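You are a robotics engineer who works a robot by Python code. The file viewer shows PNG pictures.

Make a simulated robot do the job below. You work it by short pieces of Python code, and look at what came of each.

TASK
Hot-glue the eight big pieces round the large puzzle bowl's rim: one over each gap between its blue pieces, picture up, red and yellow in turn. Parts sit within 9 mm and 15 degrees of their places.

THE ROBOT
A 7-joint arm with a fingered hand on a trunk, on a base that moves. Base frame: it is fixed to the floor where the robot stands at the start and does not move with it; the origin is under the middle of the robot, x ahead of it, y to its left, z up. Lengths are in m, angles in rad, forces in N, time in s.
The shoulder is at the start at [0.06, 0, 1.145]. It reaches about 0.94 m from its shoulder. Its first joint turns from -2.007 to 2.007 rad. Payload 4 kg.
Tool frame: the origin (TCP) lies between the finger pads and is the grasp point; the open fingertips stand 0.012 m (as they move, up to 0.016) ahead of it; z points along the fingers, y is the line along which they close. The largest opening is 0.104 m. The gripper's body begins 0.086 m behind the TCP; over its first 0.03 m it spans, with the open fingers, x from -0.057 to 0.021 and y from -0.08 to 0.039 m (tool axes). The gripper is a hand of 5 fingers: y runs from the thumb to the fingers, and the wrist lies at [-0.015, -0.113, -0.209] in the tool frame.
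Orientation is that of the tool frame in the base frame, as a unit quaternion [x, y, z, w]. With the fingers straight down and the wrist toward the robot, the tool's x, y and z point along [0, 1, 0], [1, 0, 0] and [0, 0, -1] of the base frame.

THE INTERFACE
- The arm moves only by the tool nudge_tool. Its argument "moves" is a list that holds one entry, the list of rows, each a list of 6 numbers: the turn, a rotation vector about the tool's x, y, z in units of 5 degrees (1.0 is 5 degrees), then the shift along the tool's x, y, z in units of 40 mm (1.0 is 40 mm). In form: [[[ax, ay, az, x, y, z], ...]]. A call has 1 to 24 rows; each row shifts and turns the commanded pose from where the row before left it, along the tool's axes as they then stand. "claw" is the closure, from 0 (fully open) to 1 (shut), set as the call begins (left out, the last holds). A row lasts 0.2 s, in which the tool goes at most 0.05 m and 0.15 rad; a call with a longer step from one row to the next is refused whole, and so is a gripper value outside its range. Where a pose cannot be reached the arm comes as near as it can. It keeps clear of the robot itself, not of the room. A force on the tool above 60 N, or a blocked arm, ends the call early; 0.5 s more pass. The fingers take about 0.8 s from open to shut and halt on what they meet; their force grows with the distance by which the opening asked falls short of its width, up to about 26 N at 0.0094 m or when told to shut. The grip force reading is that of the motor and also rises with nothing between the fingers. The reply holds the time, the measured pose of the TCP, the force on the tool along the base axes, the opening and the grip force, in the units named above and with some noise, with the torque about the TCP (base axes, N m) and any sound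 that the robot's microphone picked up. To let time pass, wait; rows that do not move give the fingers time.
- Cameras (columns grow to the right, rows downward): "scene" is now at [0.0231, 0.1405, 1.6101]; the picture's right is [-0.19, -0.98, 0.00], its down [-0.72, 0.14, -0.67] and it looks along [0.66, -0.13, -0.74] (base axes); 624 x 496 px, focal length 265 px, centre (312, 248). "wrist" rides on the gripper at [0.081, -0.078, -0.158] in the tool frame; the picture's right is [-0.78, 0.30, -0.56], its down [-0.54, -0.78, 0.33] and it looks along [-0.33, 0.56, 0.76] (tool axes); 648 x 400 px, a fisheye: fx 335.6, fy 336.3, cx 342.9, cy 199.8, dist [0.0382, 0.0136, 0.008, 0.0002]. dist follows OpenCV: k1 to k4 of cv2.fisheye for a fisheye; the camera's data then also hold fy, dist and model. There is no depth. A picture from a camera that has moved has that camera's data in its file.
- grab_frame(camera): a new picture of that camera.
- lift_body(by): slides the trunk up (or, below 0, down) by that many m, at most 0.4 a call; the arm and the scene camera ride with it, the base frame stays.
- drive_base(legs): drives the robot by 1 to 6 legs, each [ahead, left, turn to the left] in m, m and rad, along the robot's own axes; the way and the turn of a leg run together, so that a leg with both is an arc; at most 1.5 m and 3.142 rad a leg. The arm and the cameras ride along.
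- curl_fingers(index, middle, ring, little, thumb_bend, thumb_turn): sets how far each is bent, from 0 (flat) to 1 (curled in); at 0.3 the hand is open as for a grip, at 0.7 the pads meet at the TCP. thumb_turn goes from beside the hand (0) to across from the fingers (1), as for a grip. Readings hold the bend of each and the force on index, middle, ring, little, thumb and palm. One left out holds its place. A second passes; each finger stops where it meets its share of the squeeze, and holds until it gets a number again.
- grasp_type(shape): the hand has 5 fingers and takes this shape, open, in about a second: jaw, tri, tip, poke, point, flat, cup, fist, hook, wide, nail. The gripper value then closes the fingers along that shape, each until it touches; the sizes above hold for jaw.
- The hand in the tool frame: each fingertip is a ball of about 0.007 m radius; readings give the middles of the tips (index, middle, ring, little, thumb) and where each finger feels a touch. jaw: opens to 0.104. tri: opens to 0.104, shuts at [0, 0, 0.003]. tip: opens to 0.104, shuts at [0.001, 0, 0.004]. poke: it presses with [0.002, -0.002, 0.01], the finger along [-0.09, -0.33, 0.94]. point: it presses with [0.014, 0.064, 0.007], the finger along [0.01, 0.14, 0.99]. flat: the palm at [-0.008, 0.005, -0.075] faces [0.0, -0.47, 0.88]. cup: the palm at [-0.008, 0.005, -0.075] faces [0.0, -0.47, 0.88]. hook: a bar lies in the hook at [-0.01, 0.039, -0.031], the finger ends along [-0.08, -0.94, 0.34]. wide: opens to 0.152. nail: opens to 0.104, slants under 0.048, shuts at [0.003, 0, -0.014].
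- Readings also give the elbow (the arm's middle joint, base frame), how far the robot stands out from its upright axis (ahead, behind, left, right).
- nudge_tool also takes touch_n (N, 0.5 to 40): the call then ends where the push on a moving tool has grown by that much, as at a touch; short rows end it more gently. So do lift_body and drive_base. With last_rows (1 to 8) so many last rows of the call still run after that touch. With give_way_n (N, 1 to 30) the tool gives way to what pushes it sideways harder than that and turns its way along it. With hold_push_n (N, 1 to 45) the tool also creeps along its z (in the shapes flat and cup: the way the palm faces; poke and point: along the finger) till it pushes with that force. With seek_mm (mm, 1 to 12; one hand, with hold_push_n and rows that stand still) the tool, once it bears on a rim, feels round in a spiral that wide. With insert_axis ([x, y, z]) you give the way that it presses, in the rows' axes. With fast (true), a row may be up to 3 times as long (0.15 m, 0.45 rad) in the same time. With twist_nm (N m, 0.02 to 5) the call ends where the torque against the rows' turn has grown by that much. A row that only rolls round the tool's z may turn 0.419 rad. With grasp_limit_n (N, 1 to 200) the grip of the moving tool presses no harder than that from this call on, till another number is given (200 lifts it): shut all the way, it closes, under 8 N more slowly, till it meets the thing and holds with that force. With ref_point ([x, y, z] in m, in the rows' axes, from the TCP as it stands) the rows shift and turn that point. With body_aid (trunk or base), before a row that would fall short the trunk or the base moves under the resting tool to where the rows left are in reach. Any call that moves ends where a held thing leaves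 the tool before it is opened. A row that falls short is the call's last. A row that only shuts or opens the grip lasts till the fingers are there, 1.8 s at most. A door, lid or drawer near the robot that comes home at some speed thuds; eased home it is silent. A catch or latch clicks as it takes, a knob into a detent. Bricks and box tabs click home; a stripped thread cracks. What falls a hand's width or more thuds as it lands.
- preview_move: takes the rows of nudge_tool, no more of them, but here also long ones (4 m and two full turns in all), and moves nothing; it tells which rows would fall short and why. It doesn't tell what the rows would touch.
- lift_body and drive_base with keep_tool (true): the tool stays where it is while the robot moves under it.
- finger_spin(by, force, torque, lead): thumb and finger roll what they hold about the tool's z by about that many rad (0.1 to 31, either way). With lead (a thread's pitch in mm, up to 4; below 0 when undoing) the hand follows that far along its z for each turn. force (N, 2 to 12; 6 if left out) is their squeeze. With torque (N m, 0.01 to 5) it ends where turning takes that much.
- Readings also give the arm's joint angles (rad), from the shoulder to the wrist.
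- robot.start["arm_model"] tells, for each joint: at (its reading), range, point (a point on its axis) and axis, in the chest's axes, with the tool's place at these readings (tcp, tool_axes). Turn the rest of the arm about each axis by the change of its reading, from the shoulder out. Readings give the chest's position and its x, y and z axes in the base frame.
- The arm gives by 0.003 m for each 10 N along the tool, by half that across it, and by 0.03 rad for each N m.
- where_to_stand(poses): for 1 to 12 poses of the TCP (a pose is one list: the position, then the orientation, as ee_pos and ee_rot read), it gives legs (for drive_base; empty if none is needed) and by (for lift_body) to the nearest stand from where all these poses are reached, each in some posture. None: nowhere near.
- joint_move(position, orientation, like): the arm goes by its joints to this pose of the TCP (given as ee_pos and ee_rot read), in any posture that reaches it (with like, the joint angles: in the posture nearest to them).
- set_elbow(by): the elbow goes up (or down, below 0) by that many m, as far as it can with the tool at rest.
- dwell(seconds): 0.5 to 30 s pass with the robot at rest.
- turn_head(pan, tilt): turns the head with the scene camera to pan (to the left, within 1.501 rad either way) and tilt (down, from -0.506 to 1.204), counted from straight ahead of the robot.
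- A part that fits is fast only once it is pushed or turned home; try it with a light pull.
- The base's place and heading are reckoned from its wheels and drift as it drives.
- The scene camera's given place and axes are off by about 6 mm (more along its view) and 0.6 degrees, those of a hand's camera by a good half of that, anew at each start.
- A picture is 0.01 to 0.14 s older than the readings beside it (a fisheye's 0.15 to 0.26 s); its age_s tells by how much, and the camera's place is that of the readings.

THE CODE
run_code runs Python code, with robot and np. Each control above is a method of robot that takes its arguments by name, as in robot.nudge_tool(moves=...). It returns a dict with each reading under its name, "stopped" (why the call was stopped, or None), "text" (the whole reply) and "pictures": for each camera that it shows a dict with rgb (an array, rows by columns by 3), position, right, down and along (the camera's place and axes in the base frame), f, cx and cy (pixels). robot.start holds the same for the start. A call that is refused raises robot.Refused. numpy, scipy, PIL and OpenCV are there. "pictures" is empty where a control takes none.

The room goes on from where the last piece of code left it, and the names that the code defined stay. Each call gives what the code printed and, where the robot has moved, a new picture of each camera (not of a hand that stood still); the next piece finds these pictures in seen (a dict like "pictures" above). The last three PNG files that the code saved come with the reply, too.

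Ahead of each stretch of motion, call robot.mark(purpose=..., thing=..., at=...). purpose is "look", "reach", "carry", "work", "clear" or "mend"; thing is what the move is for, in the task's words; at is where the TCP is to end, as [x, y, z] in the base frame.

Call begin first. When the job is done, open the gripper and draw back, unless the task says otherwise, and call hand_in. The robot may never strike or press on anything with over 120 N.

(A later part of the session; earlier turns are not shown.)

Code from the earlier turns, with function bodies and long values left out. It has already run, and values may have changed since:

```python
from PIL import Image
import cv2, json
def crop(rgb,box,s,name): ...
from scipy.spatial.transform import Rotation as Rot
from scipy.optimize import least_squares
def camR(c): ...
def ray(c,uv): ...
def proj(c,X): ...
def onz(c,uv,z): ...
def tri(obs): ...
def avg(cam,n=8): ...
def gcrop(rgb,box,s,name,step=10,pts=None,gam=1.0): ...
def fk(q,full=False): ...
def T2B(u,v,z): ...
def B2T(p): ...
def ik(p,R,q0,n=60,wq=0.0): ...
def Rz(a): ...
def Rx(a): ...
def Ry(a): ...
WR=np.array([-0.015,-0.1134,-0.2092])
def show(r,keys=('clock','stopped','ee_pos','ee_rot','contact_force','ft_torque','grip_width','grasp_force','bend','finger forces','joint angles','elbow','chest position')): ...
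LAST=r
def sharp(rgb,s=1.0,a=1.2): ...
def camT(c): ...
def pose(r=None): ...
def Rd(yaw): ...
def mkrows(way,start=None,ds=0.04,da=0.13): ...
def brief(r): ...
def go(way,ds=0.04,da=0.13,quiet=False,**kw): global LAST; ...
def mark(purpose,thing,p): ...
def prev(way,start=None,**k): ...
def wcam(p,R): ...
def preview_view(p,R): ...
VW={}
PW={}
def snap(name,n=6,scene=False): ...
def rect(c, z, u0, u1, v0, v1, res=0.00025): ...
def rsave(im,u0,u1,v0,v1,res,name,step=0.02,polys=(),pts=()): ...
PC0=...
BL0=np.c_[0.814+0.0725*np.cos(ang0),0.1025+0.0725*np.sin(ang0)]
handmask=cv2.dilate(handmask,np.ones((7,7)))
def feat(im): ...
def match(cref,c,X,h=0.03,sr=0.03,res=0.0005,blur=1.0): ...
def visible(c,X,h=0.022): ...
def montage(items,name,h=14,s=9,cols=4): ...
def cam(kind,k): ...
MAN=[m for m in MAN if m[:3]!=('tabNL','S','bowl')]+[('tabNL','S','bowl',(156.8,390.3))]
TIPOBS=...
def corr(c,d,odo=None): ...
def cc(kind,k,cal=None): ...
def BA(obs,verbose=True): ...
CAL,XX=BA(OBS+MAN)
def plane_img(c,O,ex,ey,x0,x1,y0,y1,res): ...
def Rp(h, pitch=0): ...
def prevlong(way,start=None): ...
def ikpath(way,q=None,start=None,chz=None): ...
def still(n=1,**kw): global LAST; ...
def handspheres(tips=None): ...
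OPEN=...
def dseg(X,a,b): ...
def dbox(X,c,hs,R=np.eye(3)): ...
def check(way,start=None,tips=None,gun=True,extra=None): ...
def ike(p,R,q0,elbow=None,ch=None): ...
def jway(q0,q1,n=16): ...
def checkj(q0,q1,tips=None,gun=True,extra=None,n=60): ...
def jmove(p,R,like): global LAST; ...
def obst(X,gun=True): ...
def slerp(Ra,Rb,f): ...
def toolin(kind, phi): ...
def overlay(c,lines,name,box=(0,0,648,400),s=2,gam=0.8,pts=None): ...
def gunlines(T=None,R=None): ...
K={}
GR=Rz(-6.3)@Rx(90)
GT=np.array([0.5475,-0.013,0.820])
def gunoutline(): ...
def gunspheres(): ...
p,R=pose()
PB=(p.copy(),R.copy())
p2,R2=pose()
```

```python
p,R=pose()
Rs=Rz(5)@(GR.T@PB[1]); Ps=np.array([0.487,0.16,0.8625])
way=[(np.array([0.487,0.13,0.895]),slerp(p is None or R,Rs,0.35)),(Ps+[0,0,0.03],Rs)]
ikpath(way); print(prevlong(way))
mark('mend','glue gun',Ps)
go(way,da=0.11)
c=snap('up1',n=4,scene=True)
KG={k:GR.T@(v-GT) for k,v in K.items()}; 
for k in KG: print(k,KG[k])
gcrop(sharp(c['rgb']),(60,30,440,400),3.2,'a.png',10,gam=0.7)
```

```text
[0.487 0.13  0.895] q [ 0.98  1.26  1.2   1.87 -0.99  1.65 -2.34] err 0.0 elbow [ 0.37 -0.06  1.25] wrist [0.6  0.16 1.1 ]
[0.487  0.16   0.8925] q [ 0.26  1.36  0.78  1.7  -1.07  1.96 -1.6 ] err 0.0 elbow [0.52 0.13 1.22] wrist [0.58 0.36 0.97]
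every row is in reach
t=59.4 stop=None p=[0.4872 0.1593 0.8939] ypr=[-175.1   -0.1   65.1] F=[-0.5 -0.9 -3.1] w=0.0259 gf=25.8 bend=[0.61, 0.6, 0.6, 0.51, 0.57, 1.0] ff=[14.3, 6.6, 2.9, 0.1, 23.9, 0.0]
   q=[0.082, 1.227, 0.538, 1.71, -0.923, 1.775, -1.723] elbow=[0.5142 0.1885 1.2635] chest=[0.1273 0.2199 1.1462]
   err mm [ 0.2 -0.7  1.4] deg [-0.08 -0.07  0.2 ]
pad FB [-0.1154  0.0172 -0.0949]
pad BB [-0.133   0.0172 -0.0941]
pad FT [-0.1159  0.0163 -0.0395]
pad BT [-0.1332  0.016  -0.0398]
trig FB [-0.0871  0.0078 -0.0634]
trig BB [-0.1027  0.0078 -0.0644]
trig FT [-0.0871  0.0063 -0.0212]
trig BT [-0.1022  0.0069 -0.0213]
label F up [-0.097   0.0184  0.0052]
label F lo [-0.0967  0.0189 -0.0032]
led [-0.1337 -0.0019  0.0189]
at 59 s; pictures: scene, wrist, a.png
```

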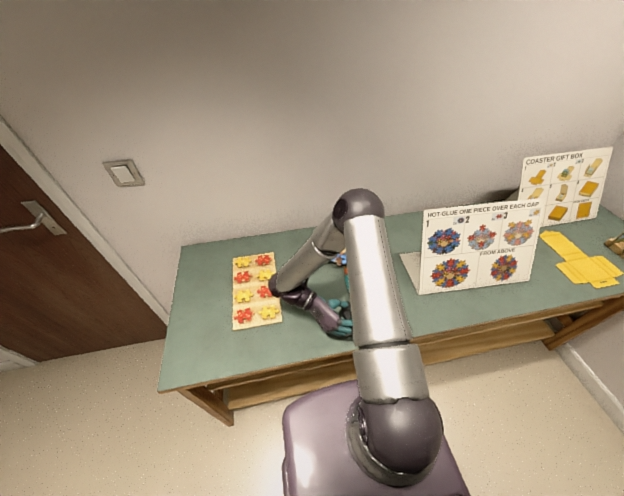

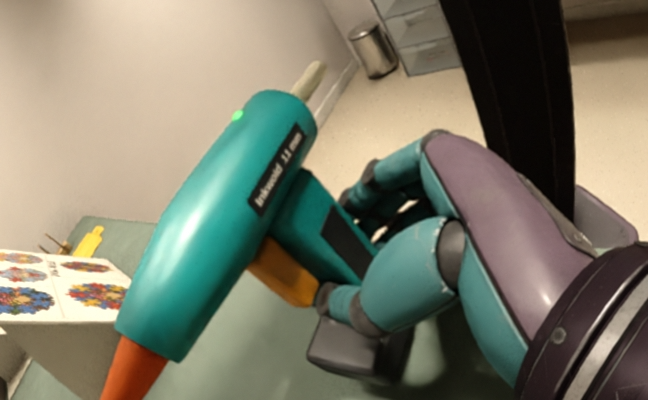

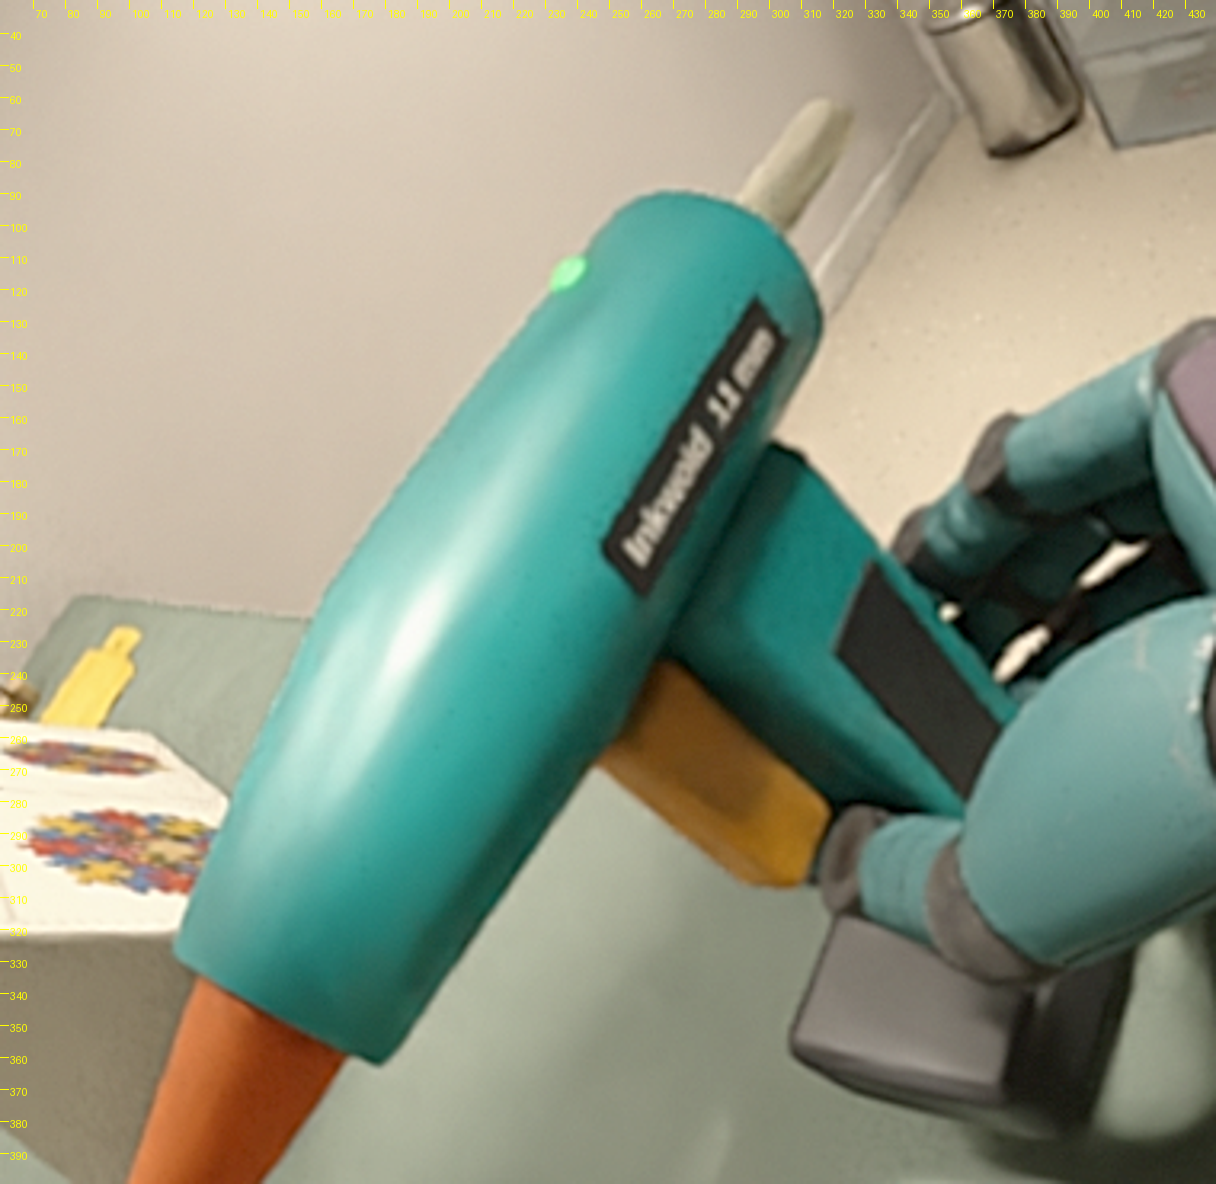

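```python
def pnp(c,Xg,uv,T0,R0,w=None,prior=(0.01,0.15)):
    Xg=np.array(Xg,float);uv=np.array(uv,float);w=np.ones(len(uv)) if w is None else np.array(w)
    ctr=np.array([-0.1245,0,-0.07]); C0=T0+R0@ctr
    def f(x):
        R=Rot.from_rotvec(x[3:]).as_matrix()@R0
        return np.r_[((proj(c,C0+x[:3]+(Xg-ctr)@R.T)-uv)*w[:,None]).ravel(),x[:3]/prior[0],x[3:]/prior[1]]
    s=least_squares(f,np.zeros(6),x_scale=0.01); R=Rot.from_rotvec(s.x[3:]).as_matrix()@R0
    return C0+s.x[:3]-R@ctr,R,s.fun[:-6].reshape(-1,2)
c=cc('W','up1');p,R=PW['up1']
T0=p+R@PB[1].T@(GT-PB[0]);R0=R@PB[1].T@GR
Xg=[KG['led'],KG['label F up'],KG['label F lo'],KG['pad FT'],KG['pad BT'],KG['trig FB'],KG['trig BB'],[-0.204,0,0],[-0.038,0,0],[-0.0695,0.021,-0.111],[-0.0695,-0.021,-0.111]]
uv=[(237,114.7),(247,200),(261,216),(320.5,232.5),(332.5,204),(309,306),(320,282),(319,65),(146,344),(374,370),(307,356)]
T1,R1,e=pnp(c,Xg,uv,T0,R0,w=[1,1,1,1,1,.5,.5,.5,.5,.5,.5]); print(T1,Rot.from_matrix(R1).as_euler('ZYX',degrees=True),e.round(1).tolist())
print('battery bottom centre',T1+R1@[-0.11,0,-0.14])
overlay(c,gunlines(T1,R1),'a.png')
```

```text
[0.6106 0.1671 0.9724] [ 4.7353 -0.8989 -1.2595] [[-0.1, 1.9], [-0.8, -0.1], [-0.6, -0.7], [1.2, -1.8], [1.1, -1.8], [1.3, 0.5], [1.7, -0.9], [0.4, 1.2], [0.8, 2.1], [-5.0, 1.4], [-1.1, 0.9]]
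battery bottom centre [0.5034 0.1552 0.8307]
at 59 s; pictures: a.png
```

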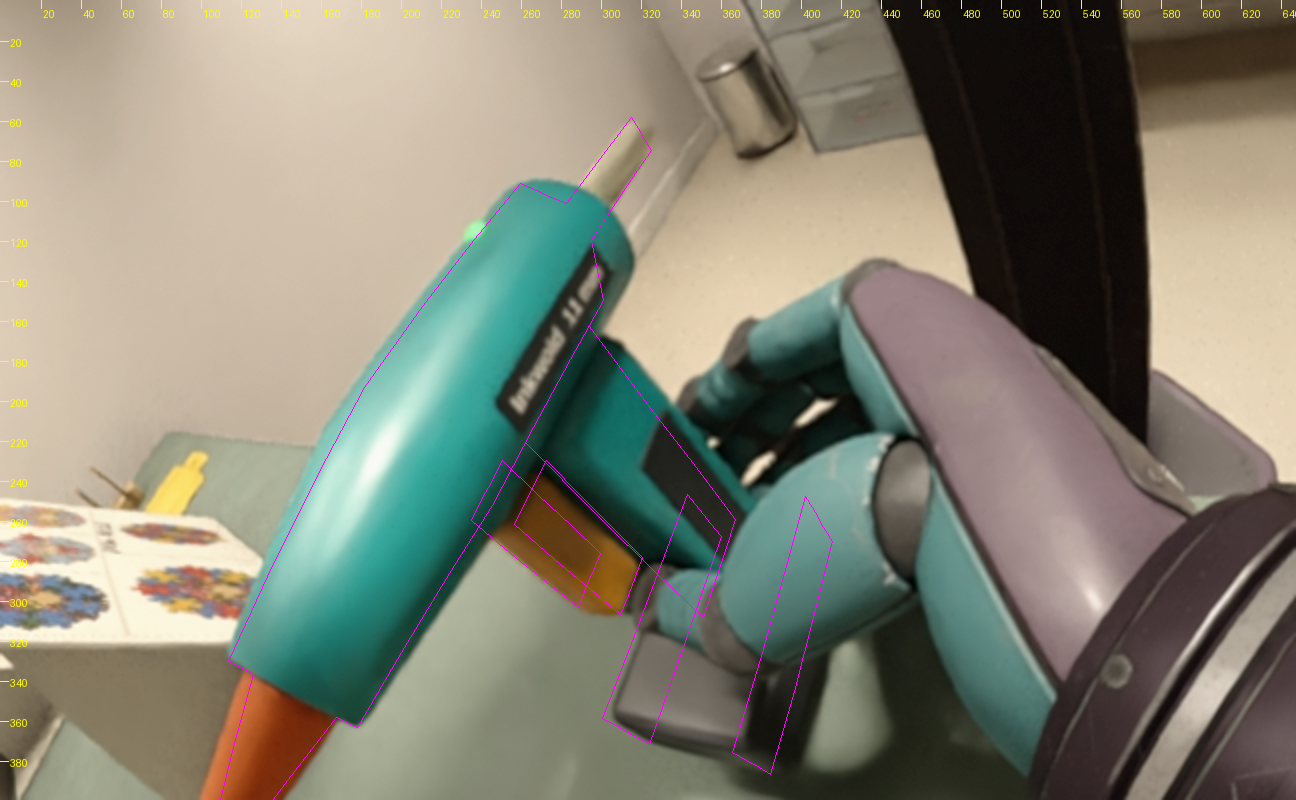

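```python
p,R=pose()
Rc=Rz(4.7)@R1.T@R
mark('mend','glue gun',p+[0,0,-0.031])
go([(p+[0,0,-0.023],Rc,0.012)])
go([(p+[0,0,-0.038],Rc,0.003)],touch_n=3.5)
r=still(2); print(r.get('mean force'))
```

```text
t=60.3 stop=None p=[0.4893 0.159  0.8701] ypr=[-175.7   -1.    64.1] F=[ 0.2  0.5 -4. ] w=0.0259 gf=26.0 bend=[0.61, 0.6, 0.6, 0.51, 0.57, 1.0] ff=[14.3, 6.4, 3.1, 0.0, 23.9, 0.0]
   q=[0.077, 1.285, 0.52, 1.663, -0.934, 1.756, -1.742] elbow=[0.5178 0.1921 1.2468] chest=[0.1274 0.22   1.1462]
   err mm [ 2.1 -0.4 -0.8] deg [-0.22 -0.03 -0.57]
t=61.9 stop=stopped in row 5: the force on the tool changed by as much as was asked; the commanded pose now lies on the row's line, as far along as the tool got p=[0.4863 0.1586 0.863 ] ypr=[-175.    -1.3   63.7] F=[ 0.1  0.3 -1.1] w=0.0263 gf=26.4 bend=[0.61, 0.61, 0.6, 0.52, 0.57, 1.0] ff=[15.6, 6.1, 2.6, 0.0, 24.9, 0.0]
   q=[0.072, 1.299, 0.515, 1.665, -0.942, 1.74, -1.742] elbow=[0.5225 0.1942 1.2453] chest=[0.1273 0.22   1.1461]
   err mm [-0.9 -0.8  7.1] deg [0.15 0.28 0.13]
t=62.3 stop=None p=[0.4862 0.1584 0.863 ] ypr=[-175.    -1.3   63.7] F=[-0.   0.5 -0.8] w=0.0263 gf=25.8 bend=[0.61, 0.61, 0.6, 0.53, 0.57, 1.0] ff=[15.6, 6.2, 2.9, 0.0, 25.0, 0.1]
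   q=[0.072, 1.299, 0.515, 1.667, -0.942, 1.74, -1.74] elbow=[0.5225 0.1942 1.2453] chest=[0.1273 0.22   1.1462]
[0.54, 0.34, -1.68]
at 62 s; pictures: scene, wrist
```

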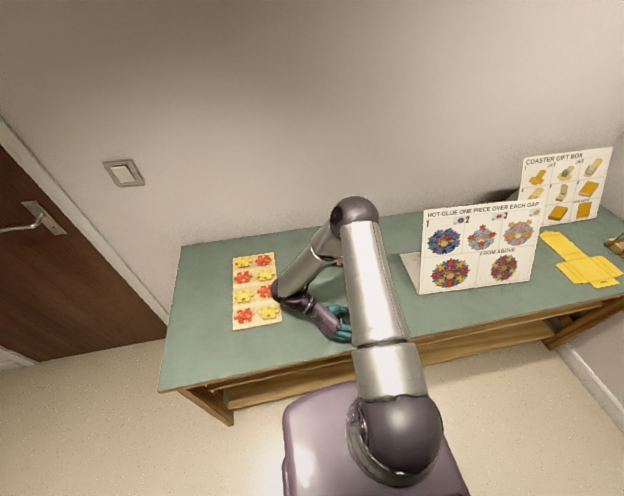

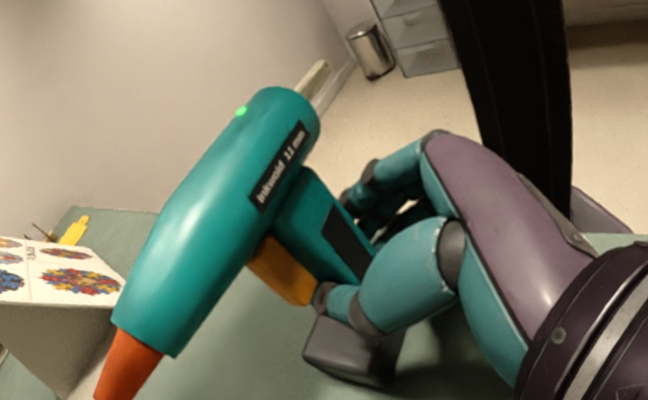

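```python
GUN=dict(tip=np.array([0.611,0.168,0.94]),R=Rz(5))
# tool axes in gun frame for the pistol grip
TGP=Rx(-15)@Ry(-11)@np.array([[0,0,1],[1,0,0],[0,1,0.]]).T
print(TGP)
mid_t=np.array([-0.011,0.024,0.004]); mid_g=np.array([-0.1065+0.006,0.003,-0.14+0.063])
PGP=mid_g-TGP@mid_t; print('tcp in gun',PGP)
for n,t in [('index open',(0.0054,0.058,0.003)),('index',(0.006,0.04,0.005)),('mid open',(-0.011,0.058,0.004)),('mid .4',(-0.011,0.044,0.004)),('ring',(-0.028,0.02,0)),('little',(-0.0424,0.057,-0.019)),('thumb',(0,-0.025,0.003)),('wrist',WR)]: print(n,PGP+TGP@np.array(t)+[0,0,0.14])
def gp(off=(0,0,0)): return GUN['tip']+GUN['R']@(PGP+np.array(off)),GUN['R']@TGP
p,R=pose(); pre,Rpre=gp((0,-0.075,0.02))
way=[(p+[0,0.055,0.018],R,0.02),((0.49,0.27,0.99),slerp(R,Rd(100),0.4)),((0.50,0.21,1.06),Rd(110)),((0.50,0.10,1.06),slerp(Rd(70),Rpre,0.25)),((0.495,0.04,1.0),slerp(Rd(70),Rpre,0.7)),(pre,Rpre,0.03)]
check(way,tips=OPEN); ikpath(way+[gp()]); print(prevlong(way)); print(len(mkrows(way)))
```

```text
[[-0.1908  0.9816  0.    ]
 [ 0.2541  0.0494  0.9659]
 [ 0.9482  0.1843 -0.2588]]
tcp in gun [-0.1262  0.0007 -0.07  ]
index open [-0.0703  0.0079  0.0851]
index [-0.088   0.0091  0.0818]
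mid open [-0.0671  0.0047  0.0693]
mid .4 [-0.0809  0.004   0.0667]
ring [-0.1012 -0.0054  0.0472]
little [-0.0621 -0.0256  0.0453]
thumb [-0.1507  0.0024  0.0647]
wrist [-0.2346 -0.2107  0.0891]
 seg 0 {'table': (0.029, 15, 0.12), 'gun': (0.018, 21, 0.12)}
 seg 1 {}
 seg 2 {}
 seg 3 {}
 seg 4 {}
 seg 5 {}
[0.4862 0.2134 0.881 ] q [-0.02  1.29  0.58  1.61 -0.85  1.82 -1.7 ] err 0.0 elbow [0.52 0.22 1.24] wrist [0.58 0.42 0.96]
[0.49 0.27 0.99] q [ 0.28  0.89  0.85  1.68 -0.44  1.63 -1.59] err 0.0 elbow [0.45 0.14 1.37] wrist [0.63 0.36 1.16]
[0.5  0.21 1.06] q [ 1.2   0.58  1.17  1.91  0.07  1.24 -1.98] err 0.0 elbow [0.25 0.04 1.44] wrist [0.55 0.11 1.27]
[0.5  0.1  1.06] q [ 1.48  0.62  0.94  1.86  0.35  1.19 -1.67] err 0.0002 elbow [0.2  0.01 1.43] wrist [ 0.48 -0.06  1.23]
[0.495 0.04  1.   ] q [ 1.48  1.04  0.7   1.63  0.46  1.37 -1.4 ] err 0.0 elbow [ 0.21 -0.08  1.32] wrist [ 0.45 -0.18  1.08]
[0.4918 0.083  0.89  ] q [ 1.48  1.4   0.56  1.64  0.59  1.23 -1.36] err 0.0 elbow [ 0.22 -0.13  1.2 ] wrist [ 0.4  -0.14  0.91]
[0.4853 0.1577 0.87  ] q [ 1.48  1.46  0.57  1.81  0.62  1.04 -1.48] err 0.0 elbow [ 0.22 -0.13  1.18] wrist [ 0.4  -0.06  0.89]
every row is in reach
35
at 62 s; pictures: scene, wrist
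```

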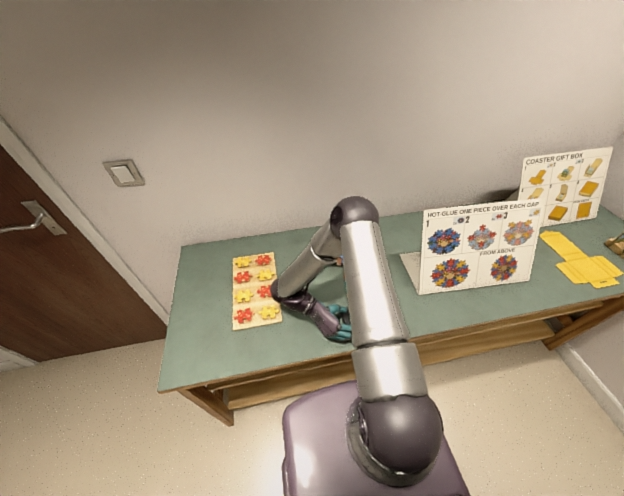

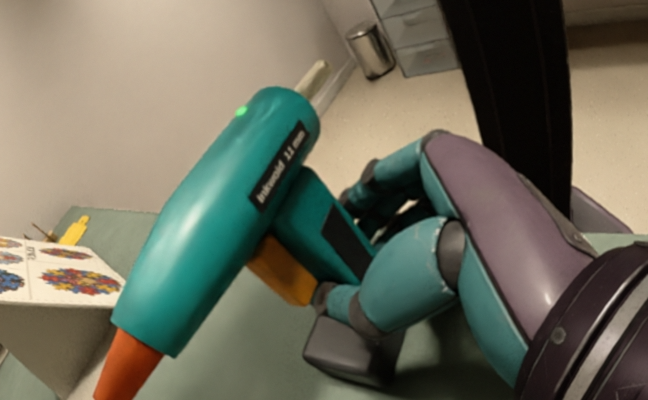

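```python
p,R=pose()
mark('clear','glue gun',way[0][0])
go([(p,R)]*4+[way[0]],claw=0.05)
c=snap('up2',n=4,scene=True)
overlay(cc('W','up2'),gunlines(),'a.png')
```

```text
t=65.7 stop=None p=[0.4871 0.2147 0.8819] ypr=[-175.1   -1.    63.6] F=[ 0.6 -0.4  0.2] w=0.0958 gf=0.0 bend=[0.32, 0.32, 0.32, 0.33, 0.34, 0.97] ff=[0.0, 0.1, 0.0, 0.0, 0.0, 0.0]
   q=[-0.052, 1.267, 0.536, 1.618, -0.819, 1.782, -1.721] elbow=[0.5186 0.2331 1.2526] chest=[0.1261 0.2201 1.1481]
   err mm [0.8 1.3 0.9] deg [ 0.17 -0.31 -0.08]
at 66 s; pictures: scene, wrist, a.png
```

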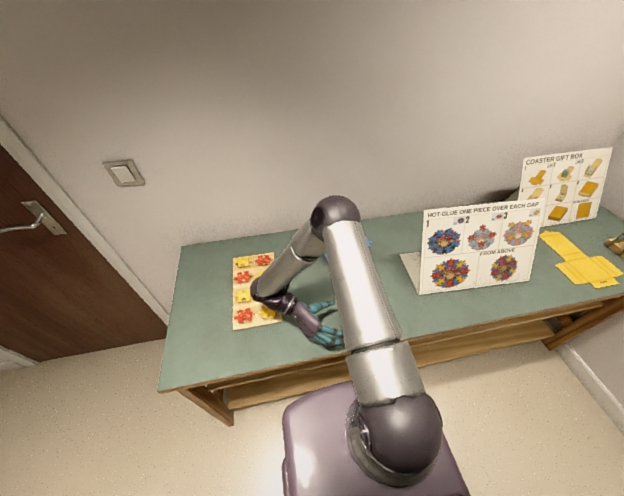

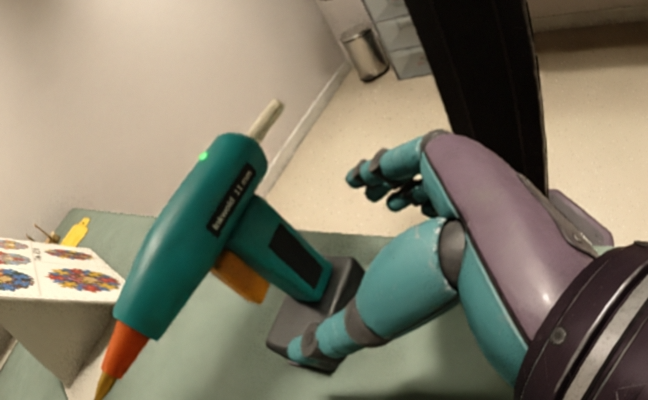

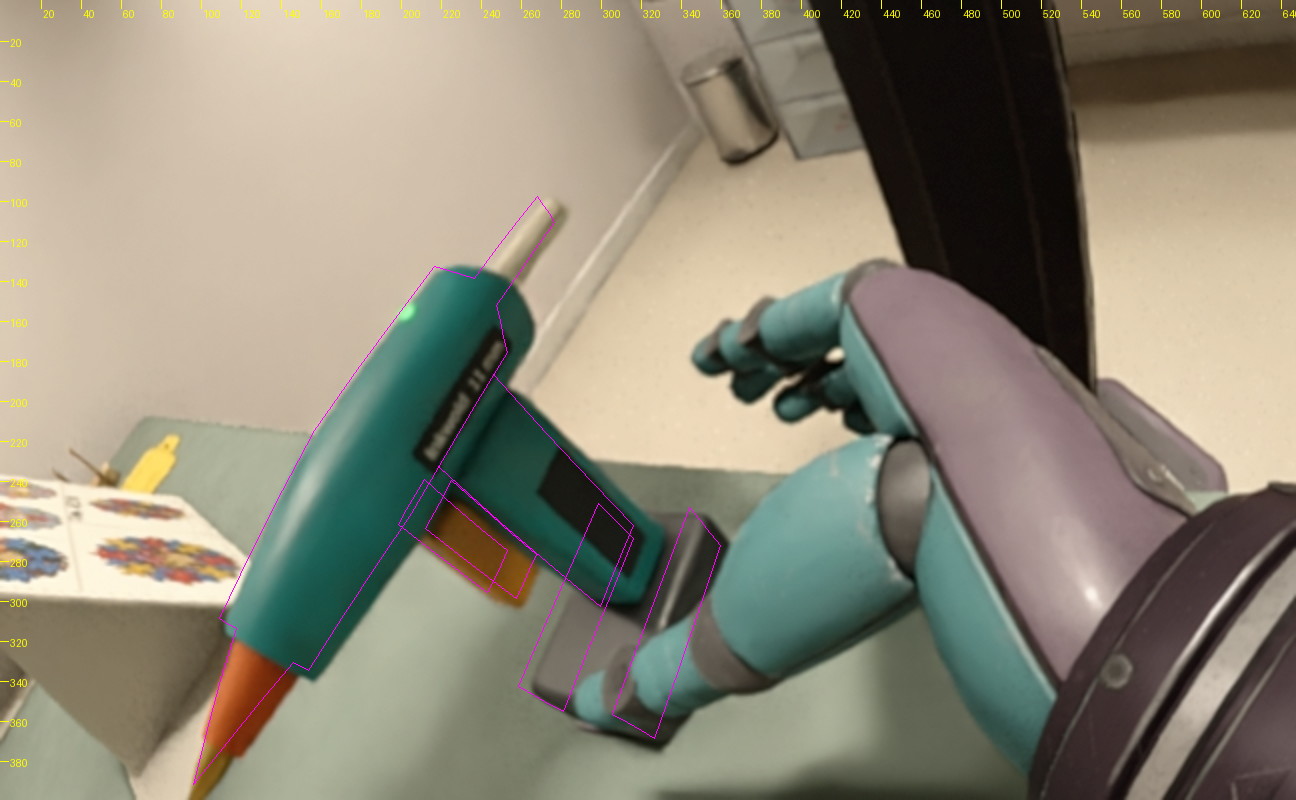

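```python
mark('reach','glue gun',way[-1][0])
go(way[1:4])
c=snap('over',n=4,scene=True)
overlay(cc('W','over'),gunlines(),'a.png')
```

```text
t=71.0 stop=None p=[0.4993 0.0992 1.0586] ypr=[57.1 -9.9 16.3] F=[0.6 0.3 1.1] w=0.0958 gf=0.1 bend=[0.32, 0.32, 0.32, 0.33, 0.34, 0.97] ff=[0.0, 0.0, 0.0, 0.0, 0.1, 0.0]
   q=[1.375, 0.559, 0.787, 1.861, 0.443, 1.225, -1.763] elbow=[0.2199 0.0352 1.4429] chest=[0.1255 0.2182 1.1476]
   err mm [-0.7 -0.8 -1.4] deg [-0.32 -0.08  0.15]
at 71 s; pictures: scene, wrist, a.png
```

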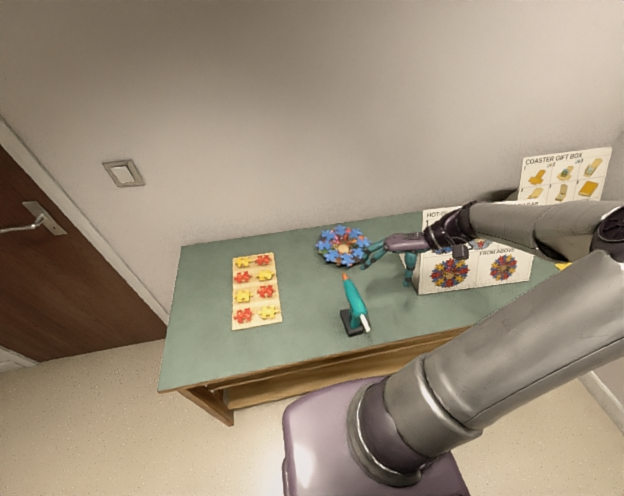

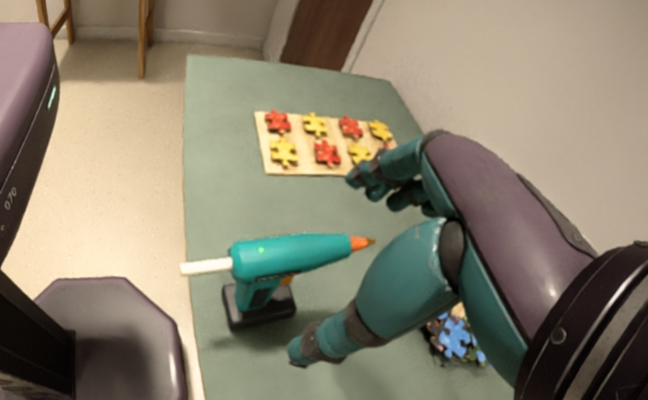

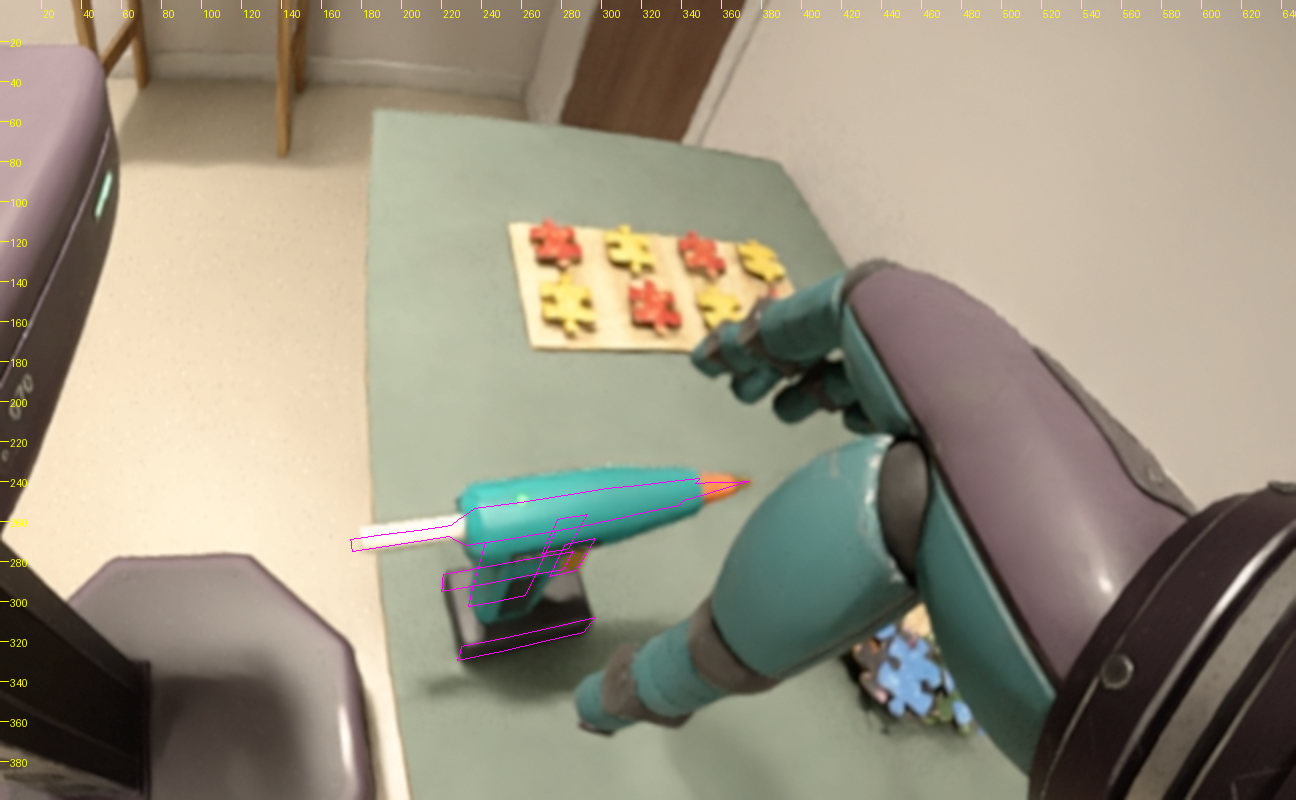

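```python
def score(rgb,col):
    f=rgb.astype(np.float32); s=f.sum(2)+40
    return {'b':(f[...,2]-f[...,0])/s,'r':(f[...,0]-f[...,1])/s,'y':(f[...,1]-f[...,2])/s}[col]
def patch(c,X,yaw,col,h=0.04,res=0.0004,Rm=None):
    g=np.arange(-h,h+1e-9,res); A,Bq=np.meshgrid(g,g); Rm=Rz(yaw) if Rm is None else Rm
    px=proj(c,np.array(X)+np.c_[A.ravel(),Bq.ravel(),0*A.ravel()]@Rm.T).reshape(A.shape+(2,)).astype(np.float32)
    return cv2.remap(c['rgb'] if col is None else score(c['rgb'],col),px[...,0],px[...,1],cv2.INTER_CUBIC)
ims=[patch(cc('W','bowl'),np.r_[onz(cc('W','bowl'),proj(VW['bowl'],np.r_[BL0[i],0.86]),0.8385)[0]],-5.5+45*i,None) for i in range(8)]
ims2=[patch(cc('W','tray'),np.r_[onz(cc('W','tray'),proj(VW['tray'],np.r_[PC0[i],0.82]),0.8155)[0]],90,None) for i in range(8)]
M=np.vstack([np.hstack(ims[:4]),np.hstack(ims[4:]),np.hstack(ims2[:4]),np.hstack(ims2[4:])]); Image.fromarray(M).resize((1206,1206),Image.BICUBIC).save('a.png')
```

```text
at 71 s; pictures: a.png
```

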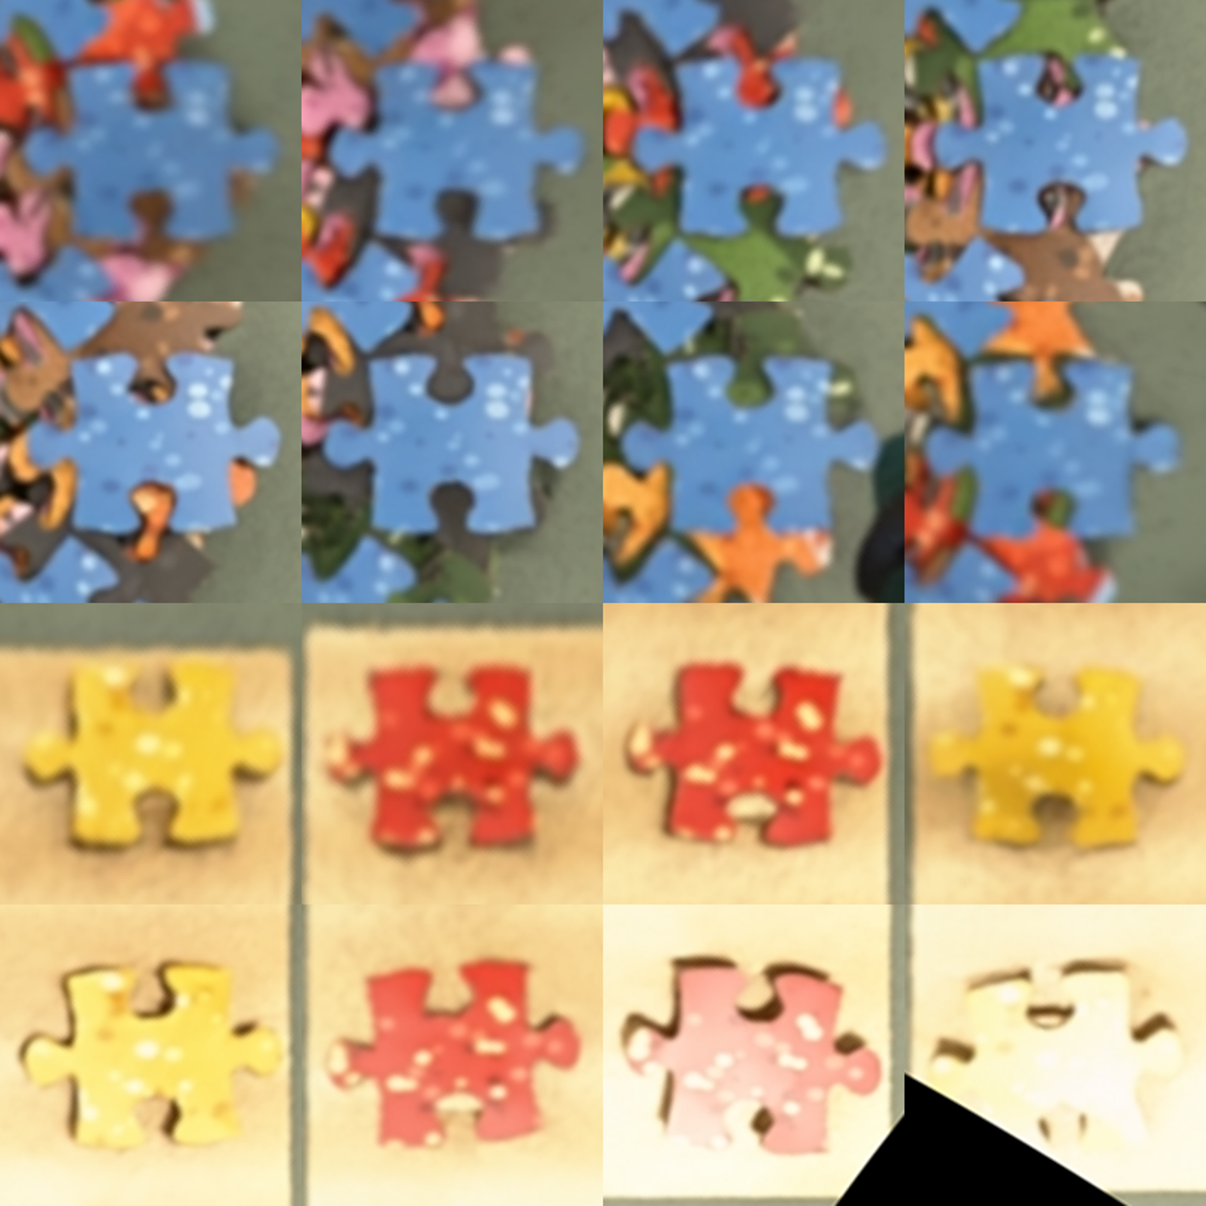

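```python
from scipy.optimize import minimize
a=np.radians(np.linspace(0,135,8)); q=[(0.028+0.0061*np.cos(t),0.0061*np.sin(t)) for t in a]+[(0.0222,0.004),(0.0207,0.006),(0.0207,0.014),(0.0215,0.0225),(0.014,0.0236),(0.007,0.0238),(0.0043,0.0228),(0.0042,0.0205)]+[(0.0058*np.cos(t),0.016+0.0058*np.sin(t)) for t in np.radians(np.linspace(30,-90,7))]
q=np.array(q); OUT=np.vstack([q,(q*[-1,1])[::-1],q*[-1,-1],(q*[1,-1])[::-1]]); OUT3=np.c_[OUT,0*OUT[:,0]]
def tmask(h=0.04,res=0.0005,blur=0.001):
    n=len(np.arange(-h,h+1e-9,res)); m=np.zeros((n*4,n*4),np.uint8); cv2.fillPoly(m,[np.round(((OUT+h)/res*4+1.5)*16).astype(np.int32)],255,shift=4)
    m=cv2.resize(m.astype(np.float32)/255,(n,n),interpolation=cv2.INTER_AREA); band=cv2.dilate((m>0.5).astype(np.uint8),cv2.getStructuringElement(cv2.MORPH_ELLIPSE,(17,17)))>0
    return cv2.GaussianBlur(m,(0,0),blur/res),band
TM={b:tmask(blur=b) for b in(0.0007,0.0012,0.002)}
GG=np.arange(-0.04,0.04+1e-9,0.0005); GA,GB=np.meshgrid(GG,GG)
def fitpiece(c,X,yaw,col,blur=0.0012,occ=None,Rm=None,free='xyr',coarse=0.0):
    m,band=TM[blur]; P3=np.c_[GA[band],GB[band],0*GA[band]][::2]; t=m[band][::2]; sc=score(c['rgb'],col)
    Hh,Ww=sc.shape; R0=Rz(yaw) if Rm is None else Rm; X=np.array(X,float)
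    def px_(x): return proj(c,X+np.r_[x[:2]*0.001,0]+P3@(Rz(x[2]*2)@R0).T)
    px=px_(np.zeros(3)); ok=(px[:,0]>3)&(px[:,0]<Ww-4)&(px[:,1]>3)&(px[:,1]<Hh-4)
    if occ is not None: ok&=occ[np.clip(px[:,1].astype(int),0,Hh-1),np.clip(px[:,0].astype(int),0,Ww-1)]==0
    if ok.mean()<0.45: return None
    lo,hi=np.percentile(cv2.remap(sc,px[ok,:1].astype(np.float32),px[ok,1:].astype(np.float32),cv2.INTER_LINEAR),[12,70]); sc=np.clip(sc,lo,hi)
    from scipy.ndimage import map_coordinates
    def f(x):
        px=px_(x)[ok]; s=map_coordinates(sc,[px[:,1],px[:,0]],order=1,mode='nearest'); return -np.corrcoef(s,t[ok])[0,1]
    x0=np.zeros(3)
    if coarse:
        g=np.arange(-coarse,coarse+1e-9,0.002)*1000; x0=np.array(min(([i,j,0.] for i in g for j in g),key=lambda x:f(np.array(x))))
    s=minimize(f,x0,method='Nelder-Mead',options=dict(initial_simplex=x0+np.vstack([np.zeros(3),np.eye(3)*1.5]),xatol=0.03,fatol=1e-5))
    return X+np.r_[s.x[:2]*0.001,0],yaw+s.x[2]*2,-s.fun,ok.mean()
COL='yrryyrry'
PP={('p',i):(np.r_[onz(cc('W','tray'),proj(VW['tray'],np.r_[PC0[i],0.82]),0.8155)[0]],90.) for i in range(8)}
PP.update({('b',i):(np.r_[onz(cc('W','bowl'),proj(VW['bowl'],np.r_[BL0[i],0.86]),0.8385)[0]],-5.5+45*i) for i in range(8)})
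hm2=cv2.dilate(handmask,np.ones((9,9)))
FIT={}
for key,(X,yaw) in PP.items():
    col='b' if key[0]=='b' else COL[key[1]]
    for kind,k in [('W',k) for k in ['1','tray','bowl','gun','gun2','gun5','gun6','side2','ly1','over']]+[('S','1'),('S','bowl'),('S','over')]:
        c=cc(kind,k)
        if (X-c['position'])@c['along']<0.05: continue
        r=fitpiece(c,X,yaw,col,blur=0.0012 if kind=='W' else 0.002,occ=hm2 if kind=='W' else None)
        if r and r[2]>0.8 and r[3]>0.7: FIT[key,kind,k]=r
    print(key,[(kk[2],((v[0]-X)[:2]*1000).round(1).tolist(),round(v[1]-yaw,1),round(v[2],2)) for kk,v in FIT.items() if kk[0]==key])
```

```text
('p', 0) [('1', [-0.7, 6.6], np.float64(-1.6), np.float64(0.81)), ('tray', [-0.6, 0.6], np.float64(-1.9), np.float64(0.91))]
('p', 1) [('tray', [-0.7, 0.2], np.float64(-0.9), np.float64(0.9)), ('1', [-0.7, 3.0], np.float64(-1.9), np.float64(0.88)), ('bowl', [-0.5, 3.1], np.float64(-2.6), np.float64(0.87)), ('over', [-0.4, 3.2], np.float64(-1.2), np.float64(0.89))]
('p', 2) [('tray', [-0.1, 0.2], np.float64(3.4), np.float64(0.88)), ('gun', [-0.9, 1.7], np.float64(3.7), np.float64(0.82)), ('1', [0.0, 2.1], np.float64(4.9), np.float64(0.91)), ('bowl', [0.2, 2.5], np.float64(3.0), np.float64(0.9)), ('over', [0.1, 2.6], np.float64(2.6), np.float64(0.9))]
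('p', 3) [('tray', [-1.1, 0.4], np.float64(1.2), np.float64(0.94)), ('1', [-2.6, 2.6], np.float64(0.1), np.float64(0.83)), ('bowl', [-3.0, 3.3], np.float64(-0.4), np.float64(0.81))]
('p', 4) []
('p', 5) [('tray', [1.0, 0.5], np.float64(-5.0), np.float64(0.87)), ('ly1', [-1.3, 0.8], np.float64(-5.3), np.float64(0.8)), ('1', [2.4, 2.6], np.float64(-5.3), np.float64(0.92)), ('bowl', [2.1, 3.0], np.float64(-5.5), np.float64(0.89)), ('over', [1.9, 2.9], np.float64(-5.0), np.float64(0.88))]
('p', 6) [('1', [0.4, 0.9], np.float64(6.2), np.float64(0.9)), ('bowl', [0.9, 1.5], np.float64(5.7), np.float64(0.89)), ('over', [1.0, 1.5], np.float64(6.3), np.float64(0.89))]
('p', 7) [('over', [-2.2, 1.6], np.float64(-6.9), np.float64(0.81))]
('b', 0) [('bowl', [0.3, -0.1], np.float64(-0.7), np.float64(0.96))]
('b', 1) [('bowl', [0.8, 0.8], np.float64(-0.9), np.float64(0.97))]
('b', 2) [('bowl', [1.0, 1.3], np.float64(-1.2), np.float64(0.94))]
('b', 3) [('bowl', [0.7, 2.4], np.float64(-1.2), np.float64(0.97)), ('gun', [-1.1, 0.7], np.float64(-0.6), np.float64(0.95)), ('gun6', [-1.1, 1.9], np.float64(-1.4), np.float64(0.96)), ('side2', [0.5, 2.5], np.float64(-1.1), np.float64(0.85))]
('b', 4) [('tray', [-3.5, -2.1], np.float64(-1.5), np.float64(0.85)), ('bowl', [-0.5, 2.5], np.float64(-0.7), np.float64(0.92)), ('gun', [-1.8, 0.8], np.float64(-1.1), np.float64(0.91)), ('gun5', [-4.4, 2.4], np.float64(-1.5), np.float64(0.92)), ('gun6', [-2.2, 2.2], np.float64(-1.3), np.float64(0.93)), ('side2', [-1.1, 2.3], np.float64(-0.9), np.float64(0.87))]
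('b', 5) [('tray', [-3.2, -3.2], np.float64(-1.6), np.float64(0.91)), ('bowl', [-1.0, 2.0], np.float64(-1.2), np.float64(0.96)), ('gun', [-1.5, 0.5], np.float64(-1.0), np.float64(0.94)), ('gun5', [-5.2, 2.3], np.float64(-1.2), np.float64(0.96)), ('gun6', [-2.4, 1.9], np.float64(-1.1), np.float64(0.95)), ('side2', [-0.4, 2.1], np.float64(-0.4), np.float64(0.88)), ('over', [-0.6, -0.2], np.float64(-1.7), np.float64(0.93))]
('b', 6) [('bowl', [-2.3, 1.3], np.float64(-1.1), np.float64(0.93)), ('gun6', [-4.6, 1.7], np.float64(-0.5), np.float64(0.91)), ('side2', [-2.2, 0.6], np.float64(-0.9), np.float64(0.83))]
('b', 7) [('bowl', [-1.1, 0.1], np.float64(-0.6), np.float64(0.95)), ('gun6', [-4.0, 0.3], np.float64(-0.9), np.float64(0.95)), ('side2', [-1.1, 0.2], np.float64(-0.2), np.float64(0.82))]
at 71 s; pictures: none, as the robot has not moved
```

```python
for key,(X,yaw) in PP.items():
    col='b' if key[0]=='b' else COL[key[1]]
    for kind,k in [('W',k) for k in ['1','tray','bowl','gun','gun2','gun5','gun6','side2','ly1','over']]+[('S','1'),('S','bowl'),('S','over')]:
        c=cc(kind,k)
        if (key,kind,k) in FIT or (X-c['position'])@c['along']<0.05: continue
        r=fitpiece(c,X,yaw,col,blur=0.0012 if kind=='W' else 0.002,occ=hm2 if kind=='W' else None)
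        if r and r[2]>0.68 and r[3]>0.55 and np.linalg.norm(r[0]-X)<0.009: FIT[key,kind,k]=r
KN=np.array([[0.028,0,0],[-0.028,0,0]])
POBS=[(key,kind,k,proj(cc(kind,k),r[0]+KN@Rz(r[1]).T),r[2]) for (key,kind,k),r in FIT.items()]
MAN2=MAN+[(n,'W',k,uv) for n,a,b in [('padFB',(233,242),(319.3,293)),('padBB',(213.7,239.7),(326.7,271.5)),('padFT',(228.7,306.8),(276.7,252.3)),('padBT',(208.3,305),(287.3,230.5)),('lFu',(250.7,361),(218.5,235)),('lFl',(251.3,351),(228.5,244.5)),('led2',(202,374.7),(214.5,170.5))] for k,uv in(('ly1',a),('ly2',b))]+[('tip','W','gun2',(169.5,147.7))]
def BA2(POBS,MAN,x0=None):
    names=sorted({o[0] for o in MAN}); views=sorted({(o[1],o[2]) for o in MAN}|{(o[1],o[2]) for o in POBS})
    Xi=np.array([tri([(cc(o[1],o[2]),o[3]) for o in MAN if o[0]==n])[0] for n in names]); c0=wcam(np.zeros(3),np.eye(3))
    nv=len(views)
    def unpack(x):
        cal=x[:15];ring=x[15:21];pc=x[21:45].reshape(8,3);zp=x[45];vd=x[46:46+6*nv].reshape(-1,6);X=x[46+6*nv:].reshape(-1,3);return cal,ring,pc,zp,vd,X
    def knobs(key,ring,pc,zp):
        i=key[1]
        if key[0]=='p': return np.r_[pc[i,:2],zp]+KN@Rz(np.degrees(pc[i,2])).T
        Q=Rz(np.degrees(ring[4])+45*i); return ring[:3]+(np.array([ring[3],0,0])+KN+np.c_[0*KN[:,:2],KN[:,0]*ring[5]])@Q.T
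    def res(x,parts=False):
        cal,ring,pc,zp,vd,X=unpack(x); out=[]
        for j,v in enumerate(views):
            c=corr(cc(*v,cal),vd[j]); P3=[X[names.index(o[0])][None] for o in MAN if (o[1],o[2])==v]+[knobs(o[0],ring,pc,zp) for o in POBS if (o[1],o[2])==v]
            uv=[np.array(o[3],float)[None] for o in MAN if (o[1],o[2])==v]+[o[3] for o in POBS if (o[1],o[2])==v]
            out.append(((proj(c,np.vstack(P3))-np.vstack(uv))/(0.7 if v[0]=='W' else 0.4)).ravel())
        if parts: return out
        ct=corr(c0,cal[:6]); out.append(((proj(ct,[t[0] for t in TIPOBS])-np.array([t[1] for t in TIPOBS]))/2.5).ravel())
        out.append(cal/np.r_[[.003]*3,[.005]*3,.005,.005,.008,[.008]*3,.005,.005,.008]); out.append((vd/np.r_[[.0005]*3,[.0015]*3]).ravel())
        return np.concatenate(out)
    x=np.r_[CAL,0.817,0.1,0.8385,0.0775,np.radians(-6.5),0,np.array([[*PP['p',i][0][:2],np.pi/2] for i in range(8)]).ravel(),0.8155,np.zeros(6*nv),Xi.ravel()]
    s=least_squares(res,x,loss='soft_l1',f_scale=1.5,x_scale=0.001,max_nfev=25)
    for v,r_ in zip(views,res(s.x,True)): print(v,len(r_)//2,np.sqrt((r_**2).mean()).round(2),end='; ')
    cal,ring,pc,zp,vd,X=unpack(s.x); return cal,ring,pc,zp,dict(zip(views,vd)),dict(zip(names,X))
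cal2,RING,PCS,ZP,VD,XX2=BA2(POBS,MAN2)
print();print(CAL,cal2,sep='\n');print('ring',RING,np.degrees(RING[4]));print(np.c_[PCS[:,:2],np.degrees(PCS[:,2])],ZP)
for k in XX2: print(k,XX2[k],end='; ')
```

```text
('S', '0') 7 0.61; ('S', '1') 37 0.7; ('S', 'bowl') 34 0.77; ('S', 'over') 30 0.68; ('W', '0') 5 0.36; ('W', '1') 7 0.48; ('W', 'bowl') 19 0.43; ('W', 'gun') 18 0.54; ('W', 'gun2') 3 0.35; ('W', 'gun5') 4 0.55; ('W', 'gun6') 10 0.54; ('W', 'ly1') 15 0.42; ('W', 'ly2') 7 0.31; ('W', 'over') 10 0.62; ('W', 'side2') 16 0.38; ('W', 'tray') 18 0.52; 
[ 0.0009  0.003   0.0014 -0.0045 -0.0056 -0.0059  0.0042  0.0043 -0.0026 -0.0144 -0.0075 -0.0027  0.0012  0.      0.0021]
[ 0.0002  0.0036  0.0007 -0.0017 -0.0034 -0.0023  0.0064  0.0043 -0.0053 -0.0133 -0.0095 -0.0002  0.      0.0007  0.0007]
ring [ 0.8174  0.0995  0.8383  0.0781 -0.1103  0.0007] -6.317936635983763
[[ 0.8199  0.4992 88.037 ]
 [ 0.8149  0.4209 88.9249]
 [ 0.7479  0.5008 93.2465]
 [ 0.7414  0.4194 90.7547]
 [ 0.6663  0.4993 86.7397]
 [ 0.6709  0.4201 84.7907]
 [ 0.5908  0.4996 95.4798]
 [ 0.5866  0.4188 83.7882]] 0.8158918212571165
lFl [0.4518 0.0008 0.8381]; lFu [ 0.4506 -0.0075  0.8376]; led [0.5847 0.0383 0.9645]; led2 [ 0.4123 -0.0172  0.8173]; padBB [0.4256 0.0954 0.8367]; padBT [0.4195 0.0413 0.8354]; padFB [0.4434 0.0942 0.8367]; padFT [0.4368 0.0392 0.8357]; tFL [0.8562 0.5397 0.8068]; tFR [0.8571 0.3792 0.8047]; tNL [0.5521 0.5393 0.8038]; tNR [0.5504 0.377  0.8055]; tabFL [0.964  0.7478 0.8047]; tabNL [0.4108 0.7403 0.8061]; tip [0.4899 0.1298 0.9403];
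at 71 s; pictures: none, as the robot has not moved
```

```python
CAL=cal2.copy()
def cv(kind,k):
    c=cc(kind,k); return corr(c,VD[kind,k]) if (kind,k) in VD else c
C={}
for n,a,b in [('fl',(391,281),(419,293.5)),('tl',(405,198),(423.5,208.7)),('fr',(514,293),(529,280))]:
    C[n],e=tri([(cv('S','0'),a),(cv('S','1'),b)]); print(n,C[n],e)
ex=C['fr']-C['fl'];Wd=np.linalg.norm(ex);ex/=Wd;ey=C['tl']-C['fl'];ey-=ex*(ey@ex);Hd=np.linalg.norm(ey);ey/=Hd;print(Wd,Hd)
ims=[]
for kind,k in [('S','0'),('S','1'),('W','up2'),('W','up1'),('W','gun6'),('W','gun5')]:
    c=dict(cv(kind,k)); 
    if kind=='S': c['rgb']=sharp(c['rgb'],1.0,0.8)
    ims.append(np.array(plane_img(c,C['fl'],ex,ey,0,0.42,0.0,0.16,0.00045))[:355,:933])
Image.fromarray(np.vstack(ims[:3])).save('a.png');Image.fromarray(np.vstack(ims[3:])).save('b.png')
```

```text
fl [ 0.562  -0.108   0.7987] [array([ 0.4, -0.7]), array([-0.2,  0.8])]
tl [ 0.716  -0.115   1.0603] [array([ 0.2, -0.5]), array([-0.2,  0.5])]
fr [ 0.543  -0.5377  0.7952] [array([-0.,  0.]), array([ 0., -0.])]
0.4302026907966188 0.30362264770612873
at 71 s; pictures: a.png, b.png
```

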